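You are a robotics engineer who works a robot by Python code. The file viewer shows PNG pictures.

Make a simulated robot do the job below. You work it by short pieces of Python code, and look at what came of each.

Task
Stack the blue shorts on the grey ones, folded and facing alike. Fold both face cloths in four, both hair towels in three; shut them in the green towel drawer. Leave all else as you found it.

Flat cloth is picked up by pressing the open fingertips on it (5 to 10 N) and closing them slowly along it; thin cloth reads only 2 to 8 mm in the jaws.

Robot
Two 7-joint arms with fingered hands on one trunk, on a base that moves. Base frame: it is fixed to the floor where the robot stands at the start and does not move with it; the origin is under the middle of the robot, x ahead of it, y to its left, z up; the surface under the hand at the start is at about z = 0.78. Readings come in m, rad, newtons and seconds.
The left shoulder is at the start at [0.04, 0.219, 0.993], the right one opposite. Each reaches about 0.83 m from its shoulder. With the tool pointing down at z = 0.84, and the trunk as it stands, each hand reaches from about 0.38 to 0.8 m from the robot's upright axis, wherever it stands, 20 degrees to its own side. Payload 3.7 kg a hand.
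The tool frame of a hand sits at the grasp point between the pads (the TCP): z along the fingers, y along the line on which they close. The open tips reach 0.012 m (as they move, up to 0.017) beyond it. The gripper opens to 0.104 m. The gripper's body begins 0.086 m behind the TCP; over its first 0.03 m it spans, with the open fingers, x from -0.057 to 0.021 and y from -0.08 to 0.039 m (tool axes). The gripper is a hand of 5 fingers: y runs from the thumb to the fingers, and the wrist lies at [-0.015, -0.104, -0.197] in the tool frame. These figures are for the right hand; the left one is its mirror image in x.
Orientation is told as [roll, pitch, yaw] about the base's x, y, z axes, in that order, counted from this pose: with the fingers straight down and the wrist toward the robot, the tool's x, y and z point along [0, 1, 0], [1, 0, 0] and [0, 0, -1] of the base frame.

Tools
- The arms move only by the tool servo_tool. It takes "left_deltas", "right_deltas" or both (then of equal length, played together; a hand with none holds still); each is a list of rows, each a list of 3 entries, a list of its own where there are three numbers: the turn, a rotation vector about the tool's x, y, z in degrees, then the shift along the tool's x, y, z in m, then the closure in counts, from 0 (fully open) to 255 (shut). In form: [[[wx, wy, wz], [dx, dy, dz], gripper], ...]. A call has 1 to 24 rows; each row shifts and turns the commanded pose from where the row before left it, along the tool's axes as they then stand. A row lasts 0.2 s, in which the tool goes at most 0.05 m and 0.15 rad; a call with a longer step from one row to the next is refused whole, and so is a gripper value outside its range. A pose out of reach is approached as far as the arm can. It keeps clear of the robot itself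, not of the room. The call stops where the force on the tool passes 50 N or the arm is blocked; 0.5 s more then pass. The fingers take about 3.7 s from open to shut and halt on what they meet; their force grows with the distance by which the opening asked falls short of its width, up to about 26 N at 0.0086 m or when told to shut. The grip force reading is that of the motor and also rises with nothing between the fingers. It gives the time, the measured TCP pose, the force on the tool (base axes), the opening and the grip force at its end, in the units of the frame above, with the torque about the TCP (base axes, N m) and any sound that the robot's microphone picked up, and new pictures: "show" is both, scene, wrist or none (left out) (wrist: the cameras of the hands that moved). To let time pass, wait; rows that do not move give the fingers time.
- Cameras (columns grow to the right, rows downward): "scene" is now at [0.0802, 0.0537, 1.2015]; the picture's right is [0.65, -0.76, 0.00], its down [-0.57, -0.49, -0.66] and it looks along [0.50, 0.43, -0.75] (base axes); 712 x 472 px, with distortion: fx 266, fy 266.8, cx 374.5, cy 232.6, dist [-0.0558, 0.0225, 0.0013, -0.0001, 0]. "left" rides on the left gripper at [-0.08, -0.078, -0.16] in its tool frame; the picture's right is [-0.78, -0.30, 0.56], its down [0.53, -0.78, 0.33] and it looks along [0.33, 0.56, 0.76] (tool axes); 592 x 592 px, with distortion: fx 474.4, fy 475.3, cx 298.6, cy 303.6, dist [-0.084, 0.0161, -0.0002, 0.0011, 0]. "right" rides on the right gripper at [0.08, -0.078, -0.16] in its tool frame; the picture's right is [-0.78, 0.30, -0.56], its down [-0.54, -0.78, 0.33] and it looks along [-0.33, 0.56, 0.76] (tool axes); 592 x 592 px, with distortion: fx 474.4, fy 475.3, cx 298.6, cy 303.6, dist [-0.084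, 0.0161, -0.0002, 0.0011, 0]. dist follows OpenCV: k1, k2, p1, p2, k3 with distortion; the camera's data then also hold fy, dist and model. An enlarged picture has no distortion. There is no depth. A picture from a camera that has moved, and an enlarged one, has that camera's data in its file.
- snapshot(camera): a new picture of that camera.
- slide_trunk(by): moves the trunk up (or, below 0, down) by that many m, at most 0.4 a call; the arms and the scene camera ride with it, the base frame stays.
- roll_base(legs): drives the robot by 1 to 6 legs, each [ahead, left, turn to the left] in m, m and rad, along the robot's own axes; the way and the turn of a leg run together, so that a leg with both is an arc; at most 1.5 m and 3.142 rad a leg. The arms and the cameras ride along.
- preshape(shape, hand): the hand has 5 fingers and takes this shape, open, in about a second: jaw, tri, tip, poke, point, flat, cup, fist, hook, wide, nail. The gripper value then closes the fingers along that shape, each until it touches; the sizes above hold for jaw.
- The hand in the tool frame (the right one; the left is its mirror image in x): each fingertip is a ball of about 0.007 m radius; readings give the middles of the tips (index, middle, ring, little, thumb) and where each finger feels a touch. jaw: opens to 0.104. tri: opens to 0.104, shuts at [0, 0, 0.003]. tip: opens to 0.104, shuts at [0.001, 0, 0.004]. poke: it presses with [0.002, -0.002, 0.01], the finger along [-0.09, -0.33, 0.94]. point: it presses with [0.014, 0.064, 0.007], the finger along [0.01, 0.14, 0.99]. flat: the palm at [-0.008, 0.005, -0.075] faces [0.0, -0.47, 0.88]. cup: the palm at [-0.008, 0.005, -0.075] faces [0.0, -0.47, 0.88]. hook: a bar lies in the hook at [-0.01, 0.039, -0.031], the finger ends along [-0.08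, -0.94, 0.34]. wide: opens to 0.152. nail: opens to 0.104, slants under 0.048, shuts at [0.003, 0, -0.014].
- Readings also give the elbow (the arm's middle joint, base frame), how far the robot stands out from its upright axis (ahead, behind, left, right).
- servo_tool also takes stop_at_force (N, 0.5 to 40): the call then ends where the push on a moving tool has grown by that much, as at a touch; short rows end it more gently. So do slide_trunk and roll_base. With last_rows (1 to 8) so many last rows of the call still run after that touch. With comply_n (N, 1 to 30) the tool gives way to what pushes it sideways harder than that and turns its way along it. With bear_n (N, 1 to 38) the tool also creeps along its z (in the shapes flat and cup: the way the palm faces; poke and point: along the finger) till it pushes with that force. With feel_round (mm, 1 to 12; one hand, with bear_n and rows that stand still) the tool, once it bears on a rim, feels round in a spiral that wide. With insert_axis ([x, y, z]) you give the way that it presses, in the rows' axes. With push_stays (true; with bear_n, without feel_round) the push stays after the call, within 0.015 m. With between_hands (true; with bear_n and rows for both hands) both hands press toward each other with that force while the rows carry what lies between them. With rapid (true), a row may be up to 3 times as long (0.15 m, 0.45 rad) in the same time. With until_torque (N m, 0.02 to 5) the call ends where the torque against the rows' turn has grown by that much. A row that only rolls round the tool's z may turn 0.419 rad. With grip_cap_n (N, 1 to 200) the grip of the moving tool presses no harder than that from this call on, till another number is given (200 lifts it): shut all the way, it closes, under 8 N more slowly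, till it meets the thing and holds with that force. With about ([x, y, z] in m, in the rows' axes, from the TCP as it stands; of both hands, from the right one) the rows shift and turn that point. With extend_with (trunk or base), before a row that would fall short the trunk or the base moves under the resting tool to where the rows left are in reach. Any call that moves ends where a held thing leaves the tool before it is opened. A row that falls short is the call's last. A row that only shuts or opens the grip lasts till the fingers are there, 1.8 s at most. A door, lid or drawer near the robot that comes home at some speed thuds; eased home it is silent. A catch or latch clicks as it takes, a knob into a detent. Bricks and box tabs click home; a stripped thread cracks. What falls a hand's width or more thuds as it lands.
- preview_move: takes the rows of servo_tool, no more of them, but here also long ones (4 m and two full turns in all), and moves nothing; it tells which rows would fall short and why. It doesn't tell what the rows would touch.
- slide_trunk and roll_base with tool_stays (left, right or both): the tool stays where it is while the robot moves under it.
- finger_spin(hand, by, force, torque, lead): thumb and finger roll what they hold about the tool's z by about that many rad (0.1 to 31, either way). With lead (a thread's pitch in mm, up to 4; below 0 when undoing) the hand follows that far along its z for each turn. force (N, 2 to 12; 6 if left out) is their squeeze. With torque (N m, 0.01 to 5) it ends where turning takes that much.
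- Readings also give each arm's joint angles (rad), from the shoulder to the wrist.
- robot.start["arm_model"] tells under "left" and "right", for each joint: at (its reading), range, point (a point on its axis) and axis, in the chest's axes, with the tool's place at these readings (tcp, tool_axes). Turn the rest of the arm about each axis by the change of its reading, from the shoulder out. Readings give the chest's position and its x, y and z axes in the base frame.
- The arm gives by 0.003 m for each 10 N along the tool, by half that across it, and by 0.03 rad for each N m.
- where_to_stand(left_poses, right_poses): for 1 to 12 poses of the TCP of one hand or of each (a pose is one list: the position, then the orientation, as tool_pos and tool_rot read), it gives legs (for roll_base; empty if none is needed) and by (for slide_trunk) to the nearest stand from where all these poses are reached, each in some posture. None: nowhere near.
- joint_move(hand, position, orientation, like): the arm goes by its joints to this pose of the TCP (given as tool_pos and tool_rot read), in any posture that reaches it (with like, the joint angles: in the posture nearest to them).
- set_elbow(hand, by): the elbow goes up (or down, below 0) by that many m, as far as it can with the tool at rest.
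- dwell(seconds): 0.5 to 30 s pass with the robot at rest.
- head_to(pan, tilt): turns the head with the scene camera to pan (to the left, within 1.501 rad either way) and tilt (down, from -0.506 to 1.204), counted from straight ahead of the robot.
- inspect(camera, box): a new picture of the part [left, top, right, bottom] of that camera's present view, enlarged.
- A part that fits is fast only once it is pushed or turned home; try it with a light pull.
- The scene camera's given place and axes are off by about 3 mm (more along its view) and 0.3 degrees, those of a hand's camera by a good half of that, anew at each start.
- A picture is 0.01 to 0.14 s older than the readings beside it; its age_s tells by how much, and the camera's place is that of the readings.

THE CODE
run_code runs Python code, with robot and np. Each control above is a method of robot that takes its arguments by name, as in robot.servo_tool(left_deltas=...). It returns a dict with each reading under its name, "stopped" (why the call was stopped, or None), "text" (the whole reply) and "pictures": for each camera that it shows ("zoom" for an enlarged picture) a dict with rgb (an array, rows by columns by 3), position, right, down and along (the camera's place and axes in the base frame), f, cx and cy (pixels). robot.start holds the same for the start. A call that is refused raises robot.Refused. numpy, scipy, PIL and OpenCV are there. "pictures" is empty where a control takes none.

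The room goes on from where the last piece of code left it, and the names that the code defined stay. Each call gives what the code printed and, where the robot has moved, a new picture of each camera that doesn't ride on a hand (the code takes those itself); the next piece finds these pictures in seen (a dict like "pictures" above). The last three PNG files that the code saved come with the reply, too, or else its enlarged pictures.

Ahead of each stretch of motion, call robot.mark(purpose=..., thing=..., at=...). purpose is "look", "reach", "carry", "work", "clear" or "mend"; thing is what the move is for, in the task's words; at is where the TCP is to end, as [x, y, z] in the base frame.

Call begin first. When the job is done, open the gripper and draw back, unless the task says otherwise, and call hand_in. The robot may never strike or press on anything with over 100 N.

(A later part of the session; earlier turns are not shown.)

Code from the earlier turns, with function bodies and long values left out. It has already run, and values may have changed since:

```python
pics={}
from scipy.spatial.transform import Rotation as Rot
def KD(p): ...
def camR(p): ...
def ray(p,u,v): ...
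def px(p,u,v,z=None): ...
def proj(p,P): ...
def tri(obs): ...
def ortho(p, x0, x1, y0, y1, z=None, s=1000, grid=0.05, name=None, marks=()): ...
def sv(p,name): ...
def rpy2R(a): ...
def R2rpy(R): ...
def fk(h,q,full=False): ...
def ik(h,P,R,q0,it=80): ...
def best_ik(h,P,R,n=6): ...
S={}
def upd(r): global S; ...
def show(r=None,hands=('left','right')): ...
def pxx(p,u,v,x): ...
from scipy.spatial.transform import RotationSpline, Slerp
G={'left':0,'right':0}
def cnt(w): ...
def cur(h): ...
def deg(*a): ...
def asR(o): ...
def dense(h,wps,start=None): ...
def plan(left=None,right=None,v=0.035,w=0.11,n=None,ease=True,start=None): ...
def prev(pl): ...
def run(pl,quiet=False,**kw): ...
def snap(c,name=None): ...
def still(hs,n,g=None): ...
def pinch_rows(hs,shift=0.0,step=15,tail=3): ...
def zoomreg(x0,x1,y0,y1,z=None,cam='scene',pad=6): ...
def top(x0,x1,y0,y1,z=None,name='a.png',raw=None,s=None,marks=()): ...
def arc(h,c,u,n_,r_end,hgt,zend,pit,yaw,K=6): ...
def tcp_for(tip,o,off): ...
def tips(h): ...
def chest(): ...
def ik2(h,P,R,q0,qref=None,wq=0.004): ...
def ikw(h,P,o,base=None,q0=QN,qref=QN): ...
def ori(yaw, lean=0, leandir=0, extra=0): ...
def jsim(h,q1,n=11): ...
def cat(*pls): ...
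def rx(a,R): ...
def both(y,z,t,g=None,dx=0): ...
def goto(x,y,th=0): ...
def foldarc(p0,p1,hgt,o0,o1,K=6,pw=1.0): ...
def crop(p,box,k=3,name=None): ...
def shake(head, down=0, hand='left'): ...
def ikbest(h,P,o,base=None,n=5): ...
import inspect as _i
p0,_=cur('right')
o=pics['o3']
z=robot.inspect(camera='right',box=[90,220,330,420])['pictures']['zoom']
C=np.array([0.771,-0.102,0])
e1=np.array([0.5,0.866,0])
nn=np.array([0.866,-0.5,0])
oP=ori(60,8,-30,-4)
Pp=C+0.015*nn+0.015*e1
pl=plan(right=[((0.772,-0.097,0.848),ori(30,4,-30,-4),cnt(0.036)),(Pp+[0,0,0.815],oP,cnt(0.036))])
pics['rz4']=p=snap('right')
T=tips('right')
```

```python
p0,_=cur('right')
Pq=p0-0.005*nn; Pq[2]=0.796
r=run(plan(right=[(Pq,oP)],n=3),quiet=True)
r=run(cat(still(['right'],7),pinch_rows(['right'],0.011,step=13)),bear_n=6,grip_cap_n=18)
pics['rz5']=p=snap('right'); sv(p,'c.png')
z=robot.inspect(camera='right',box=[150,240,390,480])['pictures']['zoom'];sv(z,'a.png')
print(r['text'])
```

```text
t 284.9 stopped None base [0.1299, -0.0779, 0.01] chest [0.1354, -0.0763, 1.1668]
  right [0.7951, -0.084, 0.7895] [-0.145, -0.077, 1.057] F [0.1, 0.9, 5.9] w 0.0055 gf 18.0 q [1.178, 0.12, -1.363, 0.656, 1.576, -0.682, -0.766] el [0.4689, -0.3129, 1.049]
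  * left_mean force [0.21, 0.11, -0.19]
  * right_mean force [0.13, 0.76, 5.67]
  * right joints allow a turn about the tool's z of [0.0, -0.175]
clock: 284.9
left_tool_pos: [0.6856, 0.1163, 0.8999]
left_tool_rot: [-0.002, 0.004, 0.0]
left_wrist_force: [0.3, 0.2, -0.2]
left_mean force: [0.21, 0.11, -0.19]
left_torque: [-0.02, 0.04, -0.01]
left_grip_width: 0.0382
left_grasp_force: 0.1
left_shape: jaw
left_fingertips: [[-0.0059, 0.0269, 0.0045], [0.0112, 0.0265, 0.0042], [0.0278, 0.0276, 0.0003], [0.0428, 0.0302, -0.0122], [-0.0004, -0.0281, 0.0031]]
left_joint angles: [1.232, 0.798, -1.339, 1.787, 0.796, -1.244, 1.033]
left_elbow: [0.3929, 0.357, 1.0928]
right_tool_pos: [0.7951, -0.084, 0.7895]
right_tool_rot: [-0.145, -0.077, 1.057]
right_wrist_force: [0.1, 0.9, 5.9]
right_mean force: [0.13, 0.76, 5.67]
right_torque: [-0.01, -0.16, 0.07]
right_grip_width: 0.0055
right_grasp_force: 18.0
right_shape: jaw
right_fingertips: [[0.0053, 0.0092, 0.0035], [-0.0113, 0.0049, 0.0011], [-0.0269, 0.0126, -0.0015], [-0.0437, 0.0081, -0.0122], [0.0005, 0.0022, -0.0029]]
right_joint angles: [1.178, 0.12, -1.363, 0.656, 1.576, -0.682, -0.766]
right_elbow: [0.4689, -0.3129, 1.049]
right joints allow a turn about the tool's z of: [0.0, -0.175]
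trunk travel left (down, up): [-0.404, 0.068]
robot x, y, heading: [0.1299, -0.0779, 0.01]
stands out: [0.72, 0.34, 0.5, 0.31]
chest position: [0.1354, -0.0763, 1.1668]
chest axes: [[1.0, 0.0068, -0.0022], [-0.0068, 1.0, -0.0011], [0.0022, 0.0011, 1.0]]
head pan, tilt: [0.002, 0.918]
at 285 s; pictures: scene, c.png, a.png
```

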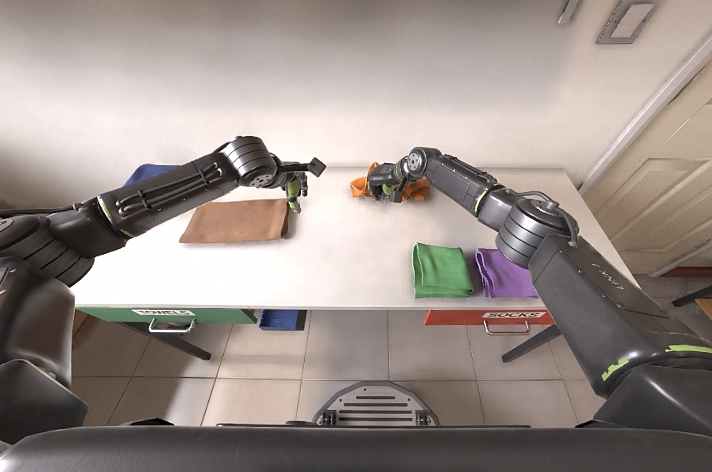

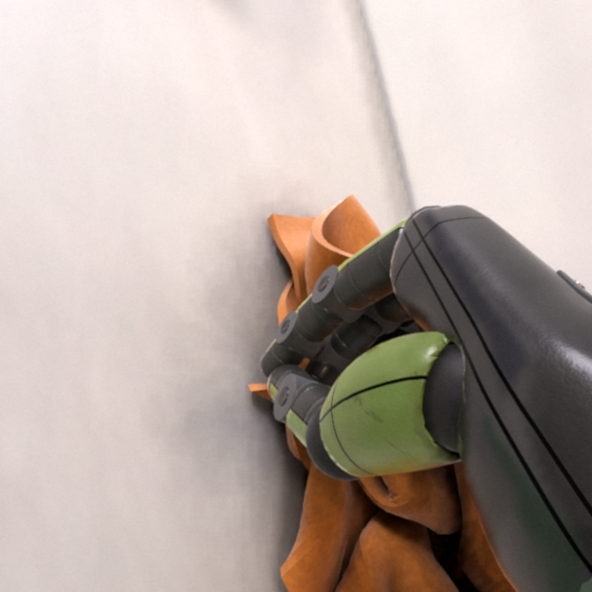

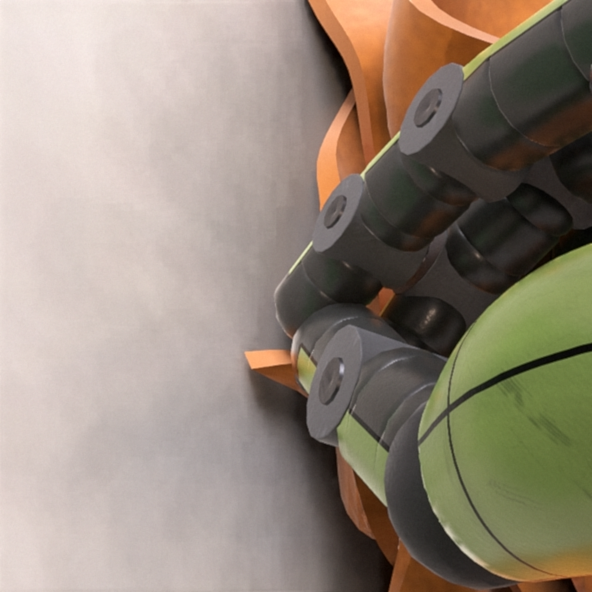

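```python
robot.mark(purpose='work',thing='orange hair towel (lift by a corner to open it out)',at=[0.76,-0.085,0.84])
p0,_=cur('right')
r=run(plan(right=[(p0+[-0.003,0,0.02],oP),((0.775,-0.085,0.84),ori(52,5,-30,-6))],v=0.02))
pics['rz6']=p=snap('right'); sv(p,'c.png')
z=robot.inspect(camera='right',box=[150,240,390,480])['pictures']['zoom'];sv(z,'a.png')
sv(zoomreg(0.72,0.97,-0.28,0.03,0.81),'b.png')
print(S['right_fingertips'])
```

```text
t 286.0 stopped stopped in row 4 (right hand): the held thing left the tool; the commanded pose is now the measured one base [0.1299, -0.0779, 0.01] chest [0.136, -0.0771, 1.1666]
  right [0.7812, -0.0861, 0.8279] [-0.099, -0.094, 0.965] F [0.0, 0.1, -0.7] w 0.0 gf 1.8 q [1.229, 0.251, -1.421, 0.937, 1.435, -0.689, -0.393] el [0.4699, -0.3539, 1.0662]
  * right joints allow a turn about the tool's z of [0.0, -0.524]
  * stopped in row 4 (right hand) the held thing left the tool; the commanded pose is now the measured one
[[0.0058, 0.0069, 0.0047], [-0.0107, 0.0037, 0.0039], [-0.0267, 0.0117, -0.0003], [-0.0423, 0.0019, -0.0118], [-0.0002, -0.0037, 0.0031]]
at 286 s; pictures: scene, c.png, a.png, b.png
```

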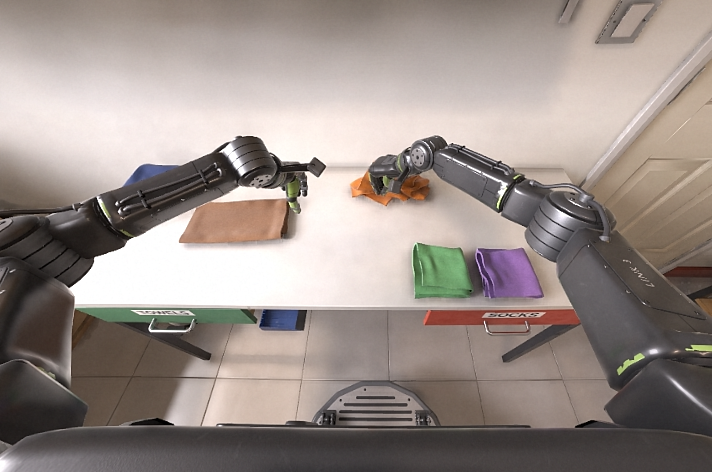

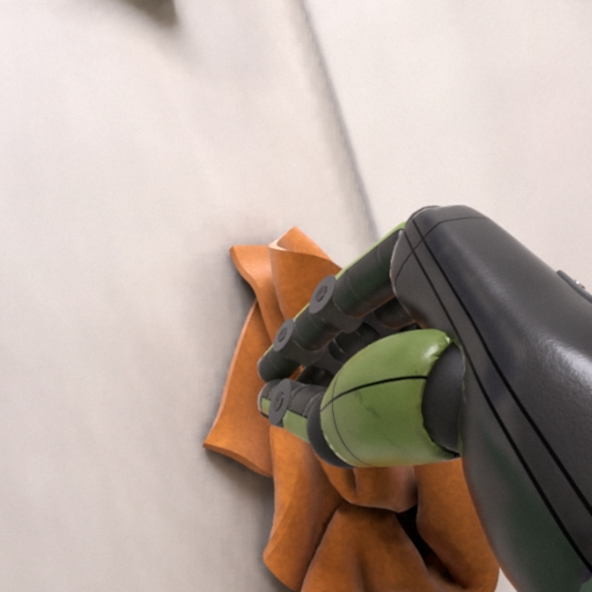

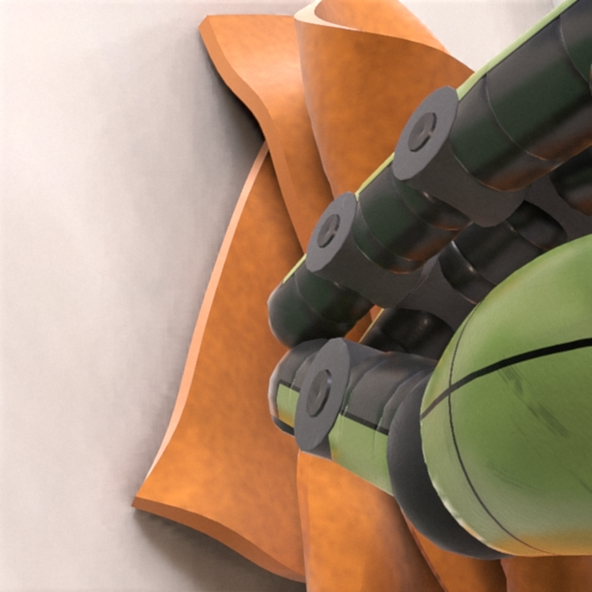

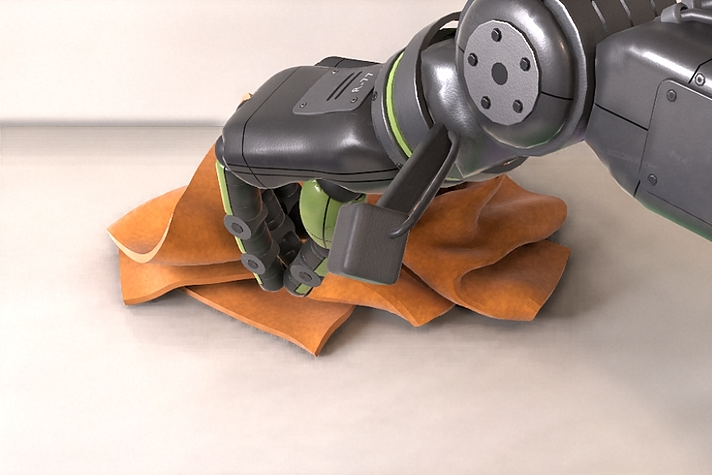

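```python
ortho(pics['rz6'],0.73,0.88,-0.19,-0.01,z=0.781,s=4500,grid=0.01,name='b.png')
top(0.73,0.88,-0.19,-0.01,0.781,'a.png',s=4500)
```

```text
at 286 s; pictures: b.png, a.png
```

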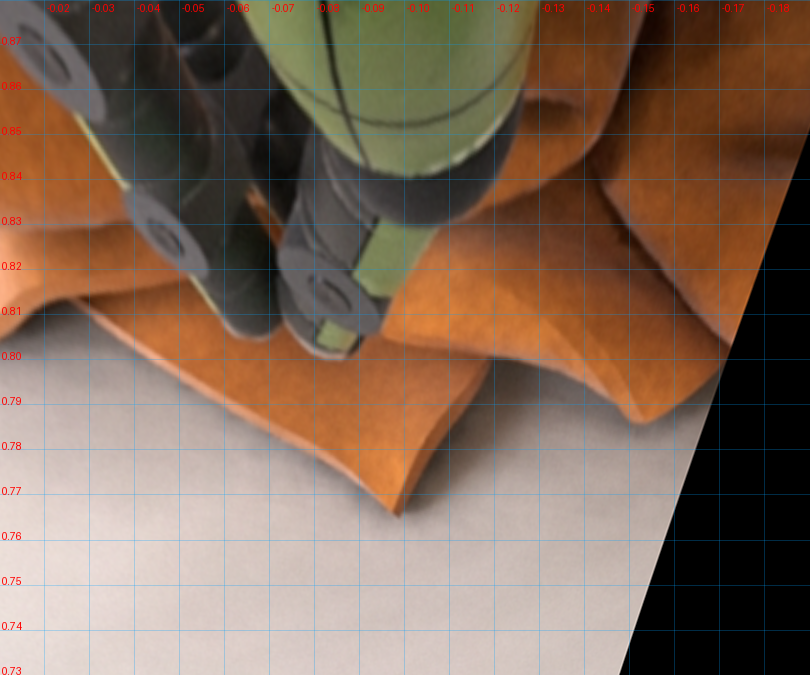

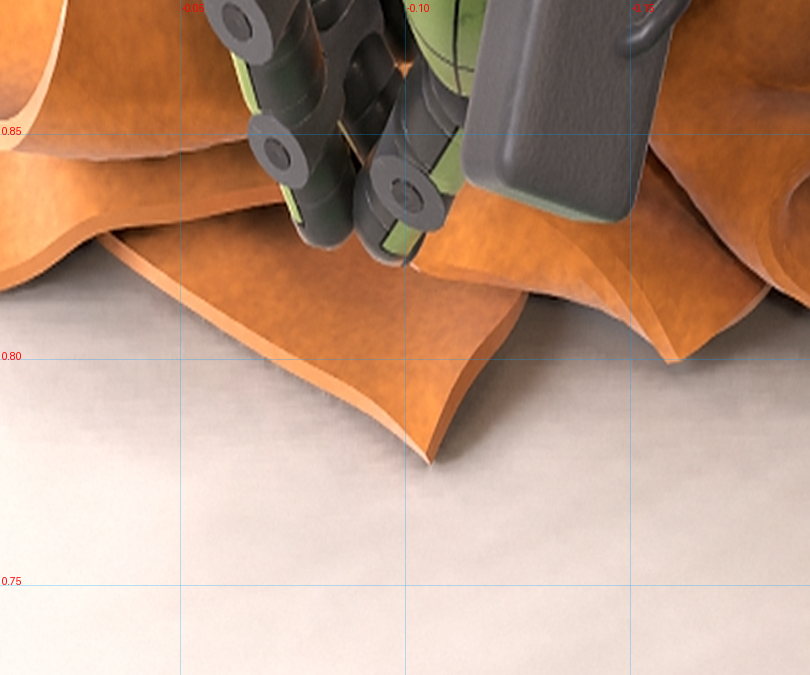

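```python
oD=ori(-12,0,0,6)
Pd=tcp_for([0.789,-0.082,0.795],oD,[0.006,0.025,0.004]);print(Pd)
robot.mark(purpose='mend',thing='orange hair towel (draw the corner out after the missed pinch)',at=[0.70,-0.07,0.79])
pl=plan(right=[((0.768,-0.085,0.828),ori(20,0,0,0),cnt(0.022)),(Pd+[0,0,0.012],oD,cnt(0.036)),(Pd,oD,cnt(0.036))])
print(prev(pl))
r=run(pl)
print(np.round(tips('right'),4))
ortho(snap('right'),0.73,0.88,-0.19,-0.01,z=0.781,s=4500,grid=0.01,name='b.png',marks=tips('right'))
```

```text
[ 0.764 -0.083  0.802]
13 rows: every row is in reach
right fingertips at the last pose, as now bent (base frame): [[0.772, -0.078, 0.796], [0.766, -0.094, 0.798], [0.77, -0.111, 0.801], [0.759, -0.124, 0.814], [0.76, -0.081, 0.8]]
True
t 289.4 stopped None base [0.1299, -0.0779, 0.01] chest [0.1363, -0.0762, 1.1657]
  right [0.764, -0.0821, 0.802] [0.0, 0.103, -0.208] F [0.0, 0.4, -0.3] w 0.035 gf 0.1 q [1.236, 0.042, -1.492, 0.89, 0.754, -1.18, 1.218] el [0.4752, -0.288, 1.0642]
  * right joints allow a turn about the tool's z of [0.524, -1.222]
[[ 0.79  -0.081  0.795]
 [ 0.786 -0.098  0.795]
 [ 0.783 -0.114  0.8  ]
 [ 0.784 -0.129  0.811]
 [ 0.738 -0.077  0.802]]
at 289 s; pictures: scene, b.png
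```

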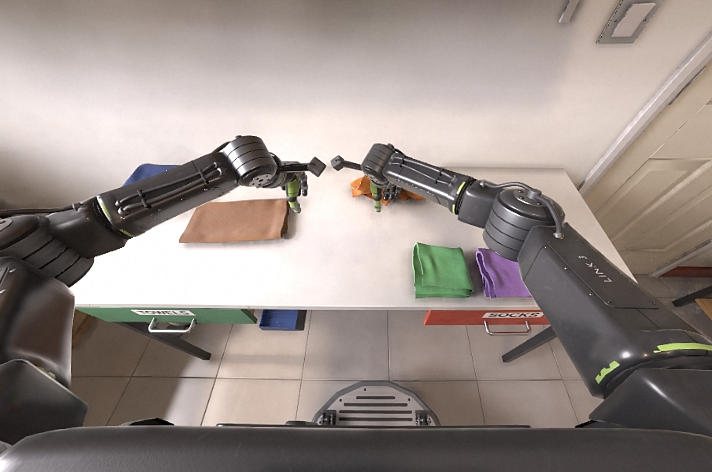

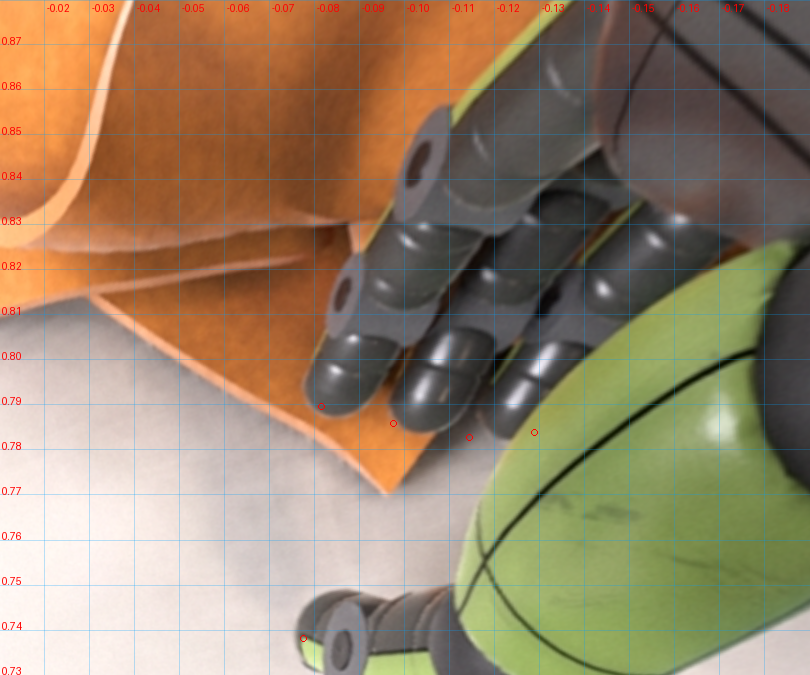

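```python
p0,_=cur('right')
P1=p0+[0.005,0,-0.005]
r=run(plan(right=[(P1,oD)],n=1),quiet=True)
pl=cat(still(['right'],5),plan(right=[(P1+[-0.075,0,0],oD)],v=0.014,start={'right':(P1,asR(oD))}))
print(prev(pl))
r=run(pl,bear_n=4)
pics['rz7']=p=snap('right');sv(p,'c.png')
ortho(p,0.66,0.86,-0.19,-0.01,z=0.781,s=4000,grid=0.01,name='b.png',marks=tips('right'))
sv(zoomreg(0.66,0.97,-0.28,0.03,0.80),'a.png')
```

```text
12 rows: every row is in reach
right fingertips at the last pose, as now bent (base frame): [[0.72, -0.081, 0.791], [0.716, -0.098, 0.791], [0.713, -0.115, 0.794], [0.714, -0.129, 0.806], [0.669, -0.078, 0.797]]
True
t 293.1 stopped None base [0.1299, -0.0779, 0.01] chest [0.1359, -0.0764, 1.1658]
  right [0.6941, -0.0825, 0.7933] [0.0, 0.1, -0.207] F [1.2, 0.6, 2.1] w 0.0357 gf 0.0 q [1.168, 0.19, -1.508, 1.302, 0.646, -1.346, 1.431] el [0.4652, -0.3348, 1.0441]
  * right joints allow a turn about the tool's z of [1.047, -1.92]
at 293 s; pictures: scene, c.png, b.png, a.png
```

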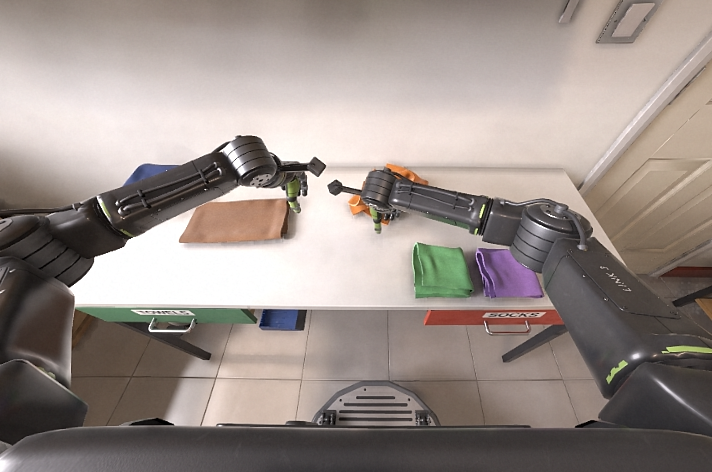

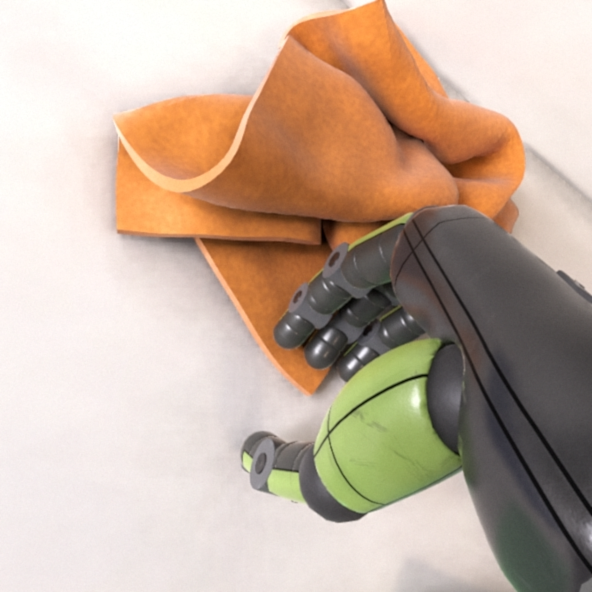

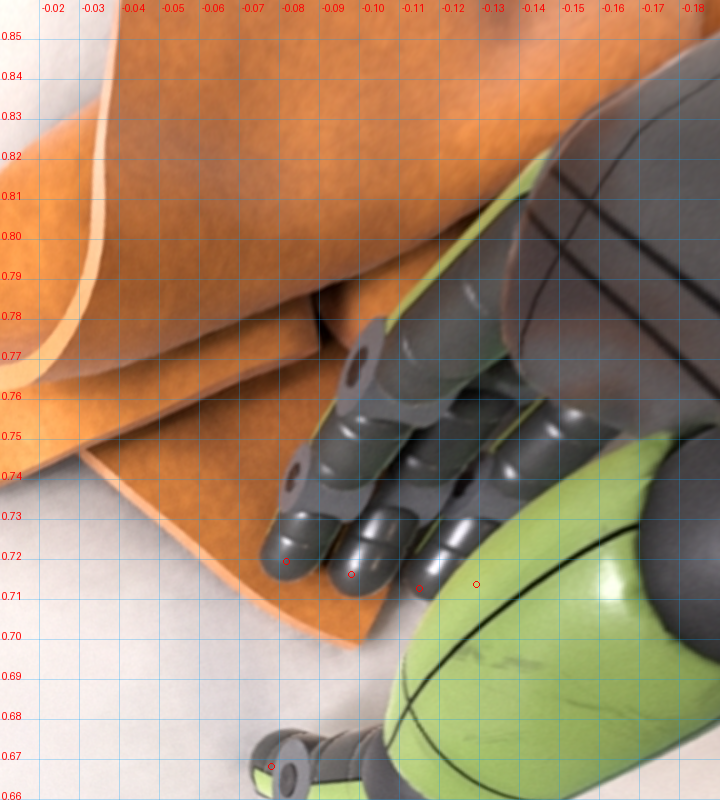

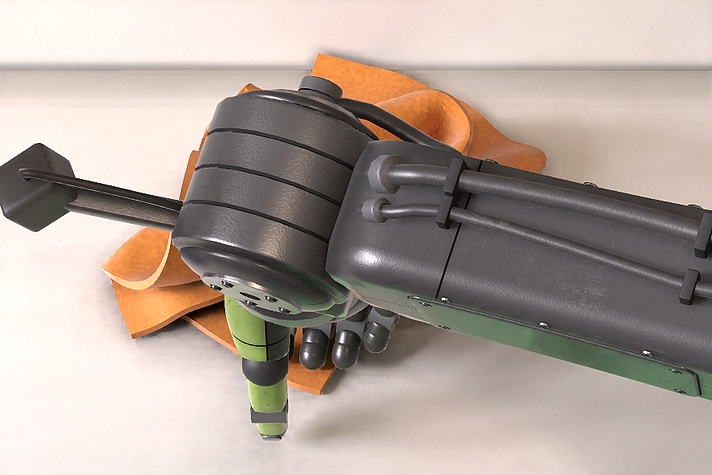

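```python
oP=ori(-24,0,0,-4)
f=np.array([np.cos(np.radians(-24)),np.sin(np.radians(-24)),0])
Pp=np.array([0.7085,-0.079,0.803])+0.0155*f
robot.mark(purpose='reach',thing='orange hair towel',at=Pp.tolist())
p0,_=cur('right')
r=run(plan(right=[(p0+[0.004,0,0.012],oD),(Pp+[-0.003,0,0.003],ori(-22,0,0,-2)),(Pp,oP)],n=5))
pics['rz8']=p=snap('right');sv(p,'c.png')
ortho(p,0.66,0.86,-0.19,-0.01,z=0.781,s=4000,grid=0.01,name='b.png',marks=tips('right'))
print(np.round(tips('right'),4))
```

```text
t 294.5 stopped None base [0.1299, -0.0779, 0.01] chest [0.1361, -0.076, 1.1657]
  right [0.7221, -0.0856, 0.8027] [0.003, -0.065, -0.426] F [0.2, 0.2, -0.4] w 0.035 gf 0.1 q [1.168, 0.101, -1.527, 1.208, 0.475, -1.452, 1.656] el [0.4672, -0.3068, 1.0431]
  * right joints allow a turn about the tool's z of [0.873, -2.094]
[[ 0.748 -0.091  0.8  ]
 [ 0.74  -0.106  0.8  ]
 [ 0.734 -0.121  0.804]
 [ 0.73  -0.135  0.816]
 [ 0.698 -0.076  0.798]]
at 295 s; pictures: scene, c.png, b.png
```

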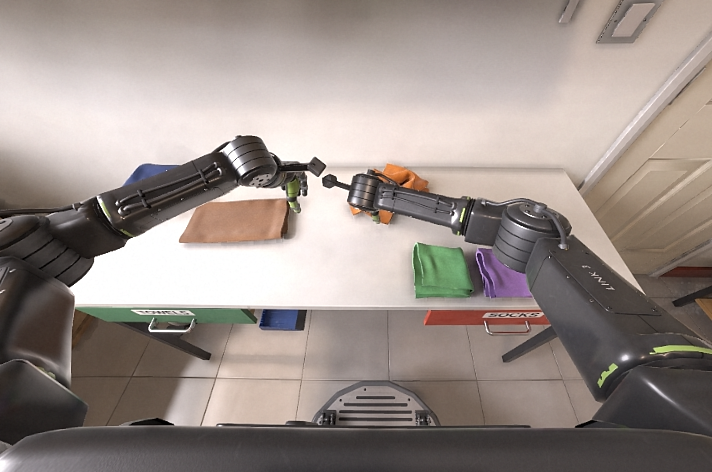

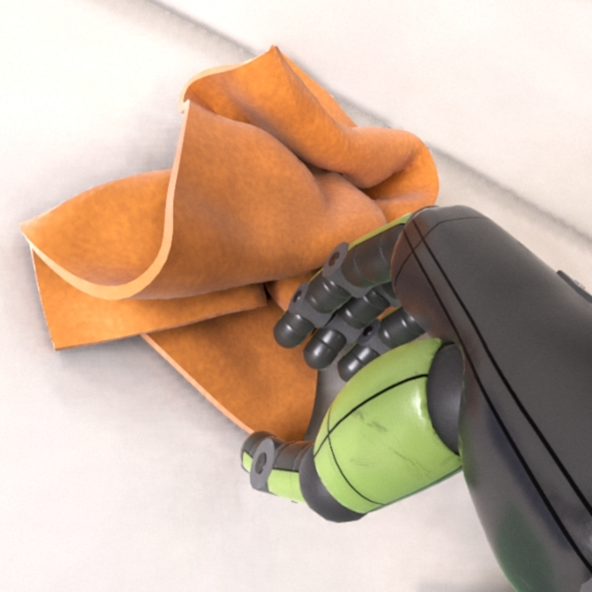

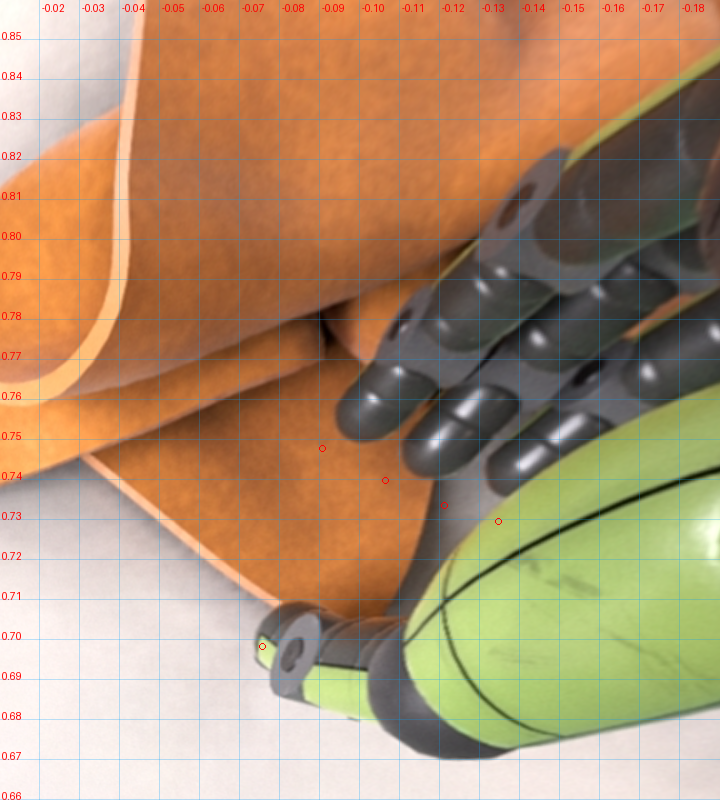

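```python
p0,_=cur('right')
r=run(plan(right=[((p0[0],p0[1],0.796),oP)],n=1),quiet=True)
r=run(cat(still(['right'],6),pinch_rows(['right'],0.011,step=13)),bear_n=6,grip_cap_n=18)
print(S['right_fingertips'])
robot.mark(purpose='work',thing='orange hair towel (lift by a corner to open it out)',at=[0.71,-0.085,0.86])
p0,_=cur('right')
r=run(plan(right=[(p0+[-0.002,0,0.025],oP),((0.715,-0.09,0.86),ori(-20,0,0,-8))],v=0.025))
pics['rz9']=p=snap('right');sv(p,'c.png')
z=robot.inspect(camera='right',box=[150,240,390,480])['pictures']['zoom'];sv(z,'a.png')
```

```text
t 298.7 stopped None base [0.1299, -0.0779, 0.01] chest [0.1348, -0.0762, 1.1662]
  right [0.7331, -0.0896, 0.7886] [-0.004, -0.072, -0.415] F [-1.5, -0.2, 6.2] w 0.0125 gf 17.3 q [1.15, 0.08, -1.529, 1.124, 0.457, -1.391, 1.625] el [0.465, -0.3003, 1.0371]
  * left_mean force [0.31, 0.21, 0.0]
  * right_mean force [-1.7, 0.16, 6.47]
  * right joints allow a turn about the tool's z of [0.698, -1.222]
[[0.0059, 0.0121, 0.0033], [-0.0109, 0.0129, 0.0028], [-0.0268, 0.0087, 0.0001], [-0.0418, 0.0115, -0.0116], [0.0024, -0.0036, -0.0006]]
t 300.6 stopped None base [0.1299, -0.0779, 0.01] chest [0.1361, -0.0761, 1.1662]
  right [0.7153, -0.0902, 0.8565] [-0.002, -0.138, -0.352] F [0.2, -0.2, -0.6] w 0.008 gf 18.1 q [1.232, 0.176, -1.517, 1.412, 0.457, -1.546, 1.63] el [0.473, -0.3302, 1.063]
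  * right joints allow a turn about the tool's z of [1.222, -2.443]
at 301 s; pictures: scene, c.png, a.png
```

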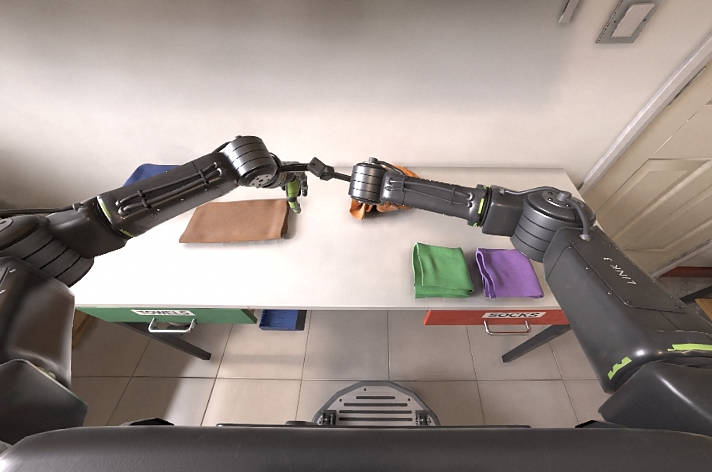

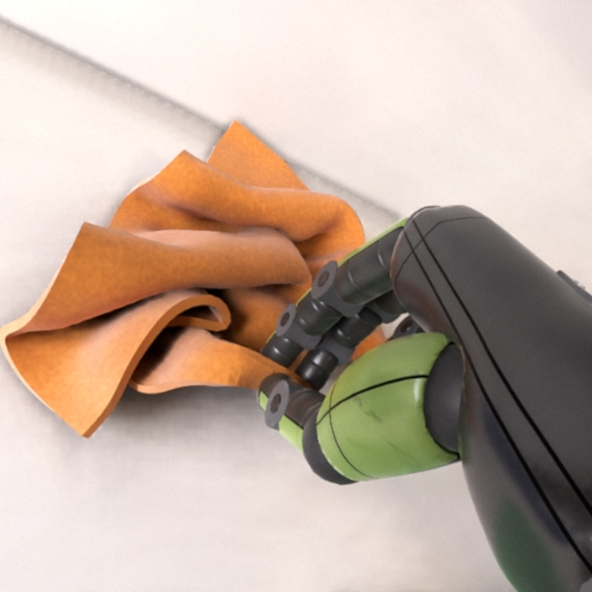

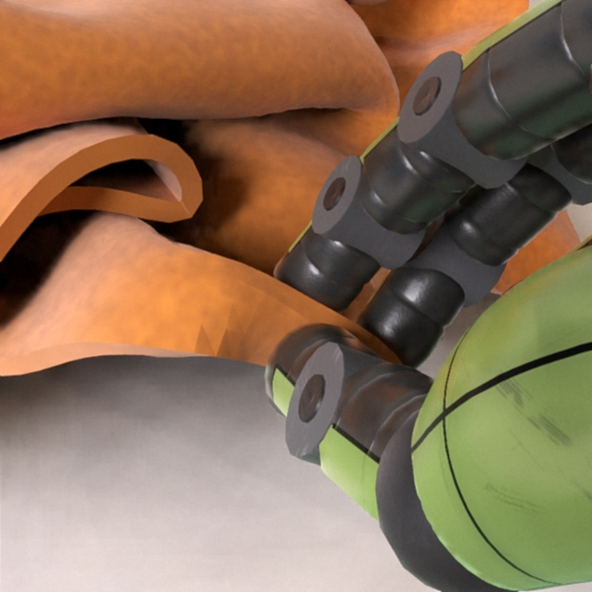

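```python
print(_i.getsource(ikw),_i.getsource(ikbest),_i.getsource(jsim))
pl=plan(right=[((0.70,-0.09,0.97),[0,-25,-10]),((0.675,-0.095,1.08),[0,-42,-3]),((0.655,-0.10,1.17),[0,-55,0])],
        left=[((0.66,0.16,0.93),Slerp([0,1],Rot.from_matrix([asR([0,0,0]),shake(-35,15)]))(0.25).as_matrix()),((0.63,0.15,0.96),Slerp([0,1],Rot.from_matrix([asR([0,0,0]),shake(-35,15)]))(0.62).as_matrix()),((0.60,0.10,0.97),shake(-35,15))])
print(prev(pl))
```

```text
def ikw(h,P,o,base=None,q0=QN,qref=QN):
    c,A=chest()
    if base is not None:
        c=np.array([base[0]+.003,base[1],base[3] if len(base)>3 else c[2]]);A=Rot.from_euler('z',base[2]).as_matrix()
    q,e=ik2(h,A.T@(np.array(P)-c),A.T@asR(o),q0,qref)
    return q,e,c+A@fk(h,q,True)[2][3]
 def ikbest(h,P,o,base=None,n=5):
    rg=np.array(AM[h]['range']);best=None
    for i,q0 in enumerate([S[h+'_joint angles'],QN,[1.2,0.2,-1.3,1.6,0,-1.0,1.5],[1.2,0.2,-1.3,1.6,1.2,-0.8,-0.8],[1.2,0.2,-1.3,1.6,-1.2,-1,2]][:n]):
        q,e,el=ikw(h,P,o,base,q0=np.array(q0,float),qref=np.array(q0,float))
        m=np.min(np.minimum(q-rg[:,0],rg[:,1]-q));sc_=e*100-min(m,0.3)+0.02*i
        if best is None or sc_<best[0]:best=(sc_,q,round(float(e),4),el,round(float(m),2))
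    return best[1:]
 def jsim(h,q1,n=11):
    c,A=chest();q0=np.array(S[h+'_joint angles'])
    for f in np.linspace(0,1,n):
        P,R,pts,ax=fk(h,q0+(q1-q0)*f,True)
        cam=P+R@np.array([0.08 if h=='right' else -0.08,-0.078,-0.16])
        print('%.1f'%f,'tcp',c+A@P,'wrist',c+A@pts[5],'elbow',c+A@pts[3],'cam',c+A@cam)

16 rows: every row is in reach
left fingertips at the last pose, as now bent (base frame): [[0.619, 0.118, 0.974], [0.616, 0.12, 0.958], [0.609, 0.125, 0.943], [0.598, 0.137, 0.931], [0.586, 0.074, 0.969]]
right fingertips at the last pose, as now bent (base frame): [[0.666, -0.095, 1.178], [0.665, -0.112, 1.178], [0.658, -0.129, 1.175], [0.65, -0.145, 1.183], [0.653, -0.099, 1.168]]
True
at 301 s; pictures: scene
```

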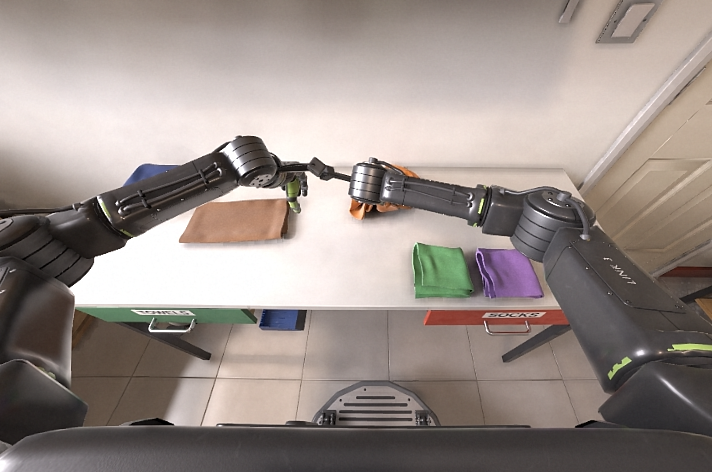

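```python
sl=Slerp([0,1],Rot.from_matrix([asR([0,0,0]),shake(-35,15)]))
pl=plan(right=[((0.712,-0.10,0.915),[0,-16,-12]),((0.695,-0.09,1.05),[0,-38,-3]),((0.665,-0.08,1.17),[0,-55,0])],
        left=[((0.665,0.185,0.93),sl(0.2).as_matrix()),((0.635,0.18,0.96),sl(0.62).as_matrix()),((0.60,0.13,0.97),shake(-35,15))])
def trace(pl):
    out={}
    for k,rows in pl.items():
        h=k.split('_')[0];p,R=cur(h);L=[(p.copy(),R.copy())]
        for rw in rows:
            p=p+R@np.array(rw[1]);R=R@Rot.from_rotvec(np.radians(rw[0])).as_matrix();L.append((p.copy(),R.copy()))
        out[h]=L
    return out
def camd(pl):
    t=trace(pl)
    return np.round([np.linalg.norm((a[0]+a[1]@[-0.08,-0.078,-0.16])-(b[0]+b[1]@[0.08,-0.078,-0.16])) for a,b in zip(t['left'],t['right'])],3)
print(camd(pl))
if prev(pl) and camd(pl)[1:].min()>=camd(pl)[0]-0.002:
    robot.mark(purpose='work',thing='orange hair towel (lift by a corner to open it out)',at=[0.665,-0.08,1.17])
    r=run(pl)
    sv(snap('left'),'c.png')
```

```text
[0.072 0.077 0.101 0.13  0.143 0.149 0.155 0.16  0.166 0.172 0.178 0.182
 0.183 0.183 0.183 0.184 0.185]
16 rows: every row is in reach
left fingertips at the last pose, as now bent (base frame): [[0.619, 0.148, 0.975], [0.616, 0.15, 0.958], [0.609, 0.155, 0.943], [0.598, 0.167, 0.932], [0.586, 0.104, 0.969]]
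right fingertips at the last pose, as now bent (base frame): [[0.676, -0.074, 1.178], [0.675, -0.091, 1.178], [0.668, -0.108, 1.175], [0.659, -0.125, 1.184], [0.663, -0.078, 1.168]]
t 305.0 stopped None base [0.1299, -0.0779, 0.01] chest [0.1345, -0.076, 1.1662]
  left [0.5994, 0.1284, 0.9698] [-1.306, -0.002, 0.956] F [0.3, -0.1, 0.0] w 0.0385 gf 0.0 q [0.384, 1.073, -0.965, 2.393, -0.459, -1.199, 2.88] el [0.242, 0.413, 1.0169]
  right [0.6651, -0.082, 1.1703] [0.007, -0.962, -0.007] F [-0.2, -0.6, -0.7] w 0.006 gf 18.5 q [1.646, 0.367, -1.531, 2.117, 0.052, -1.761, 1.546] el [0.4771, -0.3888, 1.1901]
  * left joints allow a turn about the tool's z of [2.618, -1.745]
  * right joints allow a turn about the tool's z of [0.349, -1.571]
at 305 s; pictures: scene, c.png
```

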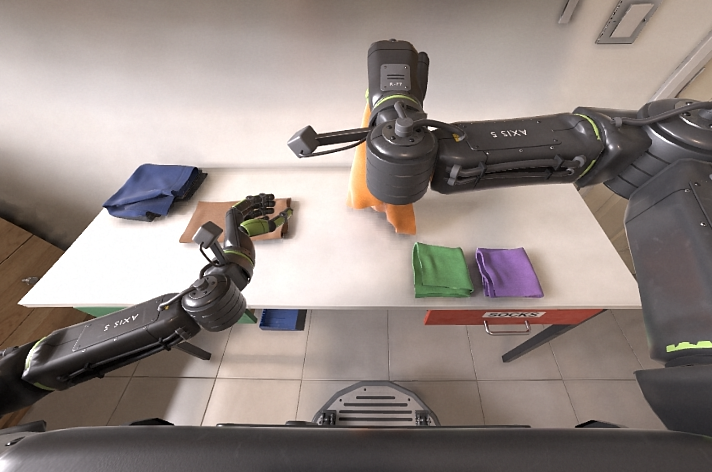

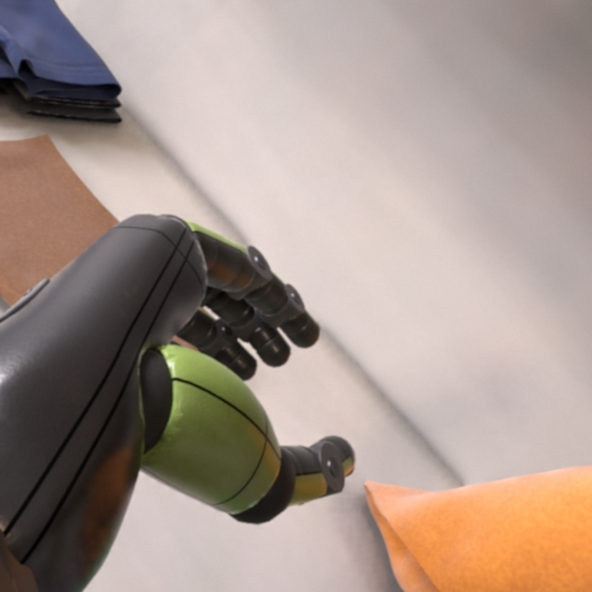

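```python
z=robot.inspect(camera='scene',box=[290,80,470,260])['pictures']['zoom'];sv(z,'a.png');pics['h1']=z
z=robot.inspect(camera='left',box=[330,330,592,592])['pictures']['zoom'];sv(z,'b.png');pics['h1l']=z
z=snap('right');sv(z,'c.png');pics['h1r']=z
```

```text
at 306 s; pictures: a.png, b.png, c.png
```

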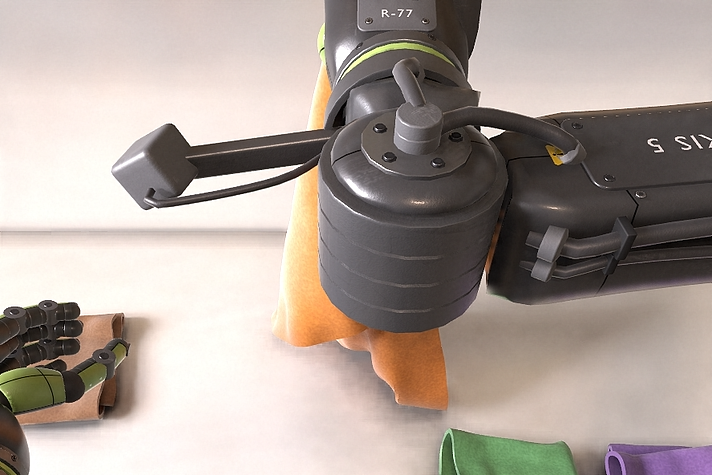

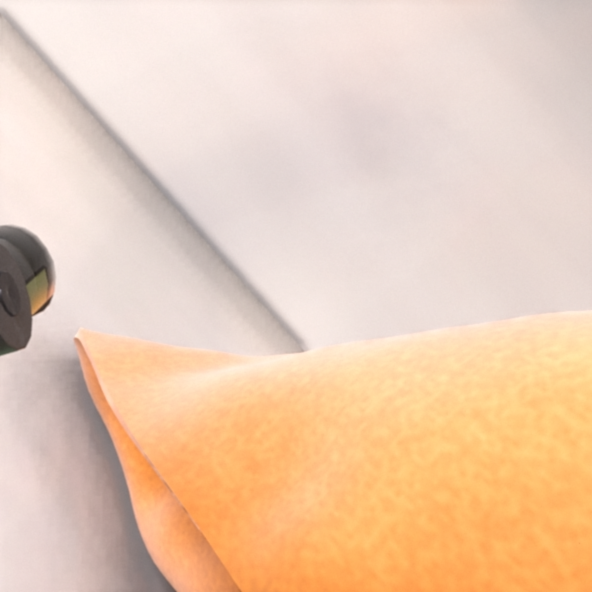

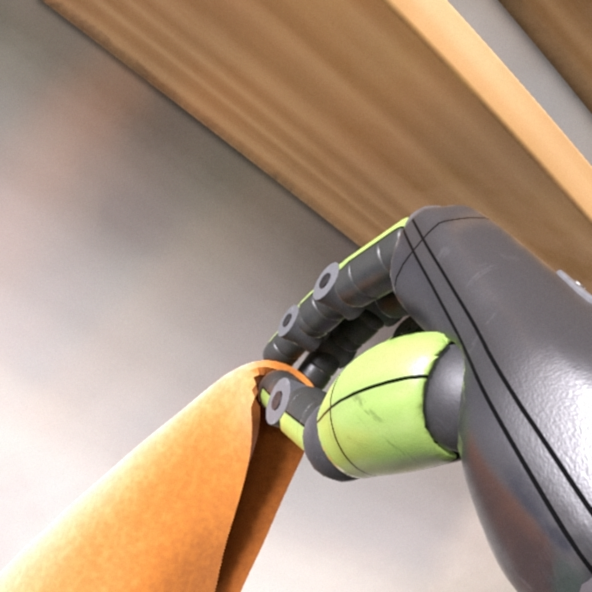

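```python
X,e=tri([(pics['h1'],273,333),(pics['h1l'],77,334)]);print(X,e,np.linalg.norm(X-cur('right')[0]))
print(px(pics['h1'],447,409),px(pics['h1'],397,402),px(pics['h1'],350,350))
z=robot.inspect(camera='scene',box=[395,140,455,200])['pictures']['zoom'];sv(z,'a.png');pics['h2']=z
z=robot.inspect(camera='right',box=[180,300,380,500])['pictures']['zoom'];sv(z,'b.png')
```

```text
[0.779 0.01  0.795] [0.009466240840347315, 0.009466240840347287] 0.4023115523105516
[ 0.673 -0.186  0.778] [ 0.682 -0.132  0.778] [ 0.757 -0.081  0.778]
at 306 s; pictures: a.png, b.png
```

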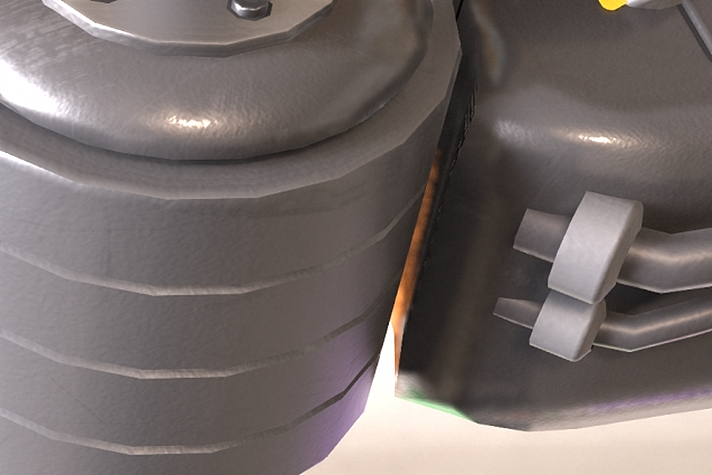

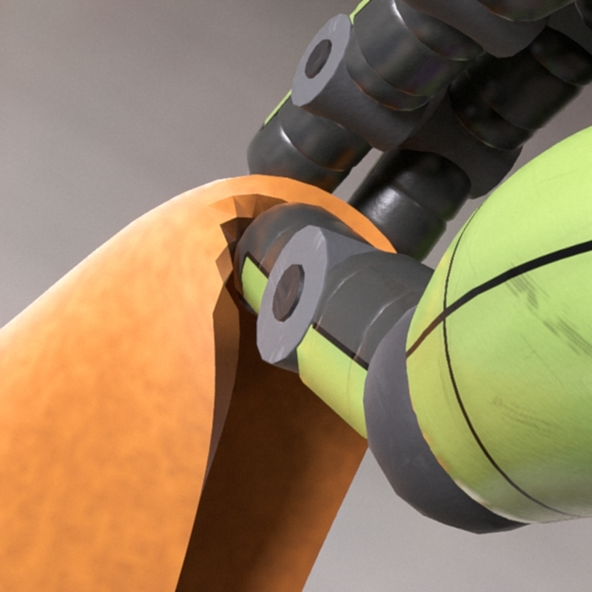

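```python
robot.mark(purpose='work',thing='orange hair towel (draw it clear of the table to hang freely)',at=[0.385,0.03,1.34])
r=upd(robot.roll_base(legs=[[-0.06,0.088,0.0],[-0.22,0.002,-0.01]]));show(r)
p0,_=cur('right');print(p0)
sv(snap('left'),'c.png')
```

```text
t 309.3 stopped None base [-0.1518, 0.0082, -0.008] chest [-0.1489, 0.0134, 1.1662]
  left [0.3186, 0.213, 0.9697] [-1.309, -0.002, 0.944] F [0.5, 0.2, 0.2] w 0.0385 gf 0.0 q [0.379, 1.075, -0.963, 2.391, -0.468, -1.196, 2.889] el [-0.0361, 0.502, 1.0169]
  right [0.3813, 0.0015, 1.1706] [0.005, -0.962, -0.018] F [0.2, -0.4, -0.7] w 0.006 gf 17.9 q [1.646, 0.365, -1.529, 2.117, 0.054, -1.761, 1.545] el [0.1901, -0.304, 1.1901]
[0.381 0.002 1.171]
at 309 s; pictures: scene, c.png
```

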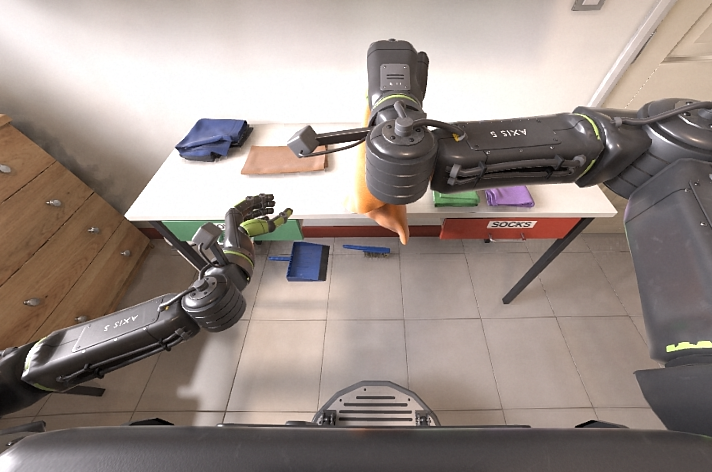

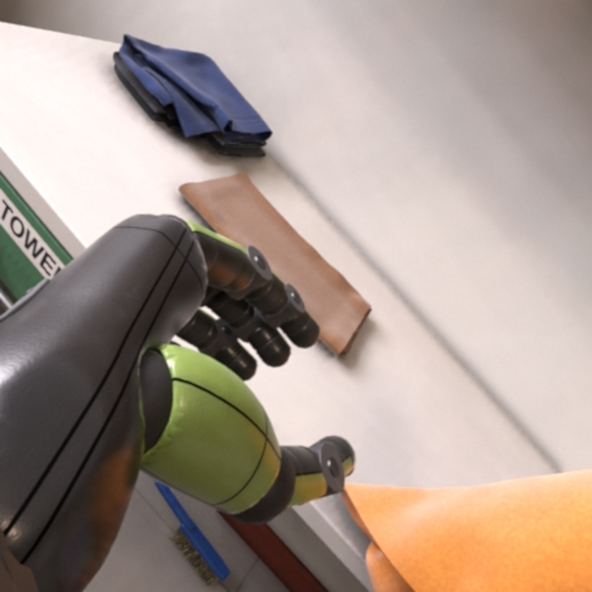

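```python
pl=plan(right=[((0.385,0.0,1.36),[0,-62,-20])],left=[((0.325,0.17,1.10),shake(-45,12))])
if prev(pl):
    r=run(pl)
    robot.dwell(seconds=0.5)
    z=robot.inspect(camera='scene',box=[290,40,510,260])['pictures']['zoom'];sv(z,'a.png');pics['h3']=z
    z=snap('left');sv(z,'c.png');pics['h3l']=z
```

```text
7 rows: left hand would fall short: row 6 (row 6: joint 4 at its end (1 is at the shoulder); short by 0.022 m and 0.017 rad; the last pose is in reach with the trunk moved by 0.05 m; with extend_with the robot looks for a place from which the rows are in reach)
left fingertips at the last pose, as now bent (base frame): [[0.347, 0.186, 1.105], [0.345, 0.188, 1.089], [0.34, 0.193, 1.073], [0.331, 0.206, 1.061], [0.307, 0.148, 1.1]]
right fingertips at the last pose, as now bent (base frame): [[0.397, 0.002, 1.37], [0.39, -0.014, 1.369], [0.378, -0.026, 1.364], [0.364, -0.038, 1.372], [0.385, 0.003, 1.358]]
at 312 s; pictures: scene
```

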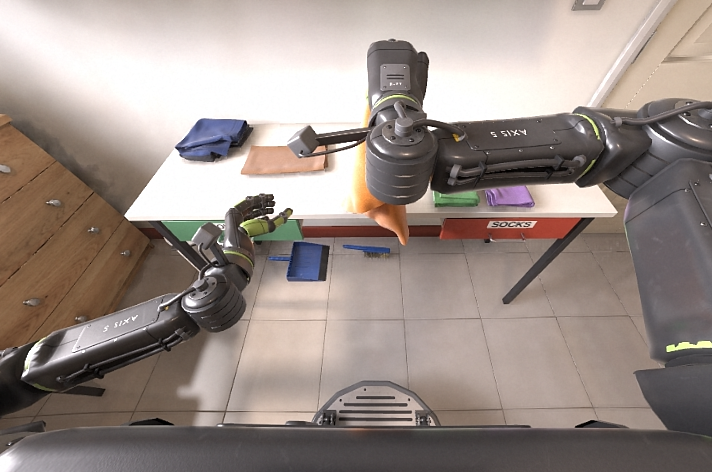

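```python
pl=plan(right=[((0.395,0.0,1.36),[0,-62,-20])],left=[((0.335,0.115,1.08),shake(-52,12))])
if prev(pl):
    r=run(pl)
    z=robot.inspect(camera='scene',box=[290,40,510,260])['pictures']['zoom'];sv(z,'a.png');pics['h3']=z
    z=snap('left');sv(z,'c.png');pics['h3l']=z
```

```text
7 rows: every row is in reach
left fingertips at the last pose, as now bent (base frame): [[0.359, 0.128, 1.085], [0.357, 0.13, 1.069], [0.353, 0.136, 1.053], [0.346, 0.15, 1.041], [0.315, 0.095, 1.079]]
right fingertips at the last pose, as now bent (base frame): [[0.407, 0.002, 1.37], [0.4, -0.013, 1.369], [0.388, -0.026, 1.365], [0.373, -0.038, 1.372], [0.395, 0.003, 1.358]]
t 313.9 stopped None base [-0.1517, 0.0082, -0.008] chest [-0.1478, 0.0134, 1.1667]
  left [0.3355, 0.1149, 1.0802] [-1.358, 0.004, 0.665] F [0.2, -0.2, 0.3] w 0.0385 gf 0.2 q [0.665, 0.86, -0.822, 2.442, 0.003, -1.168, 2.496] el [0.0369, 0.4611, 1.0042]
  right [0.3952, -0.0001, 1.3602] [-0.003, -1.08, -0.342] F [-0.3, -0.5, -0.8] w 0.006 gf 17.4 q [1.984, 0.117, -1.368, 1.67, 0.197, -1.934, 1.304] el [0.1771, -0.2269, 1.298]
  * left joints allow a turn about the tool's z of [1.047, -1.396]
  * right joints allow a turn about the tool's z of [0.175, -3.142]
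at 314 s; pictures: scene, a.png, c.png
```

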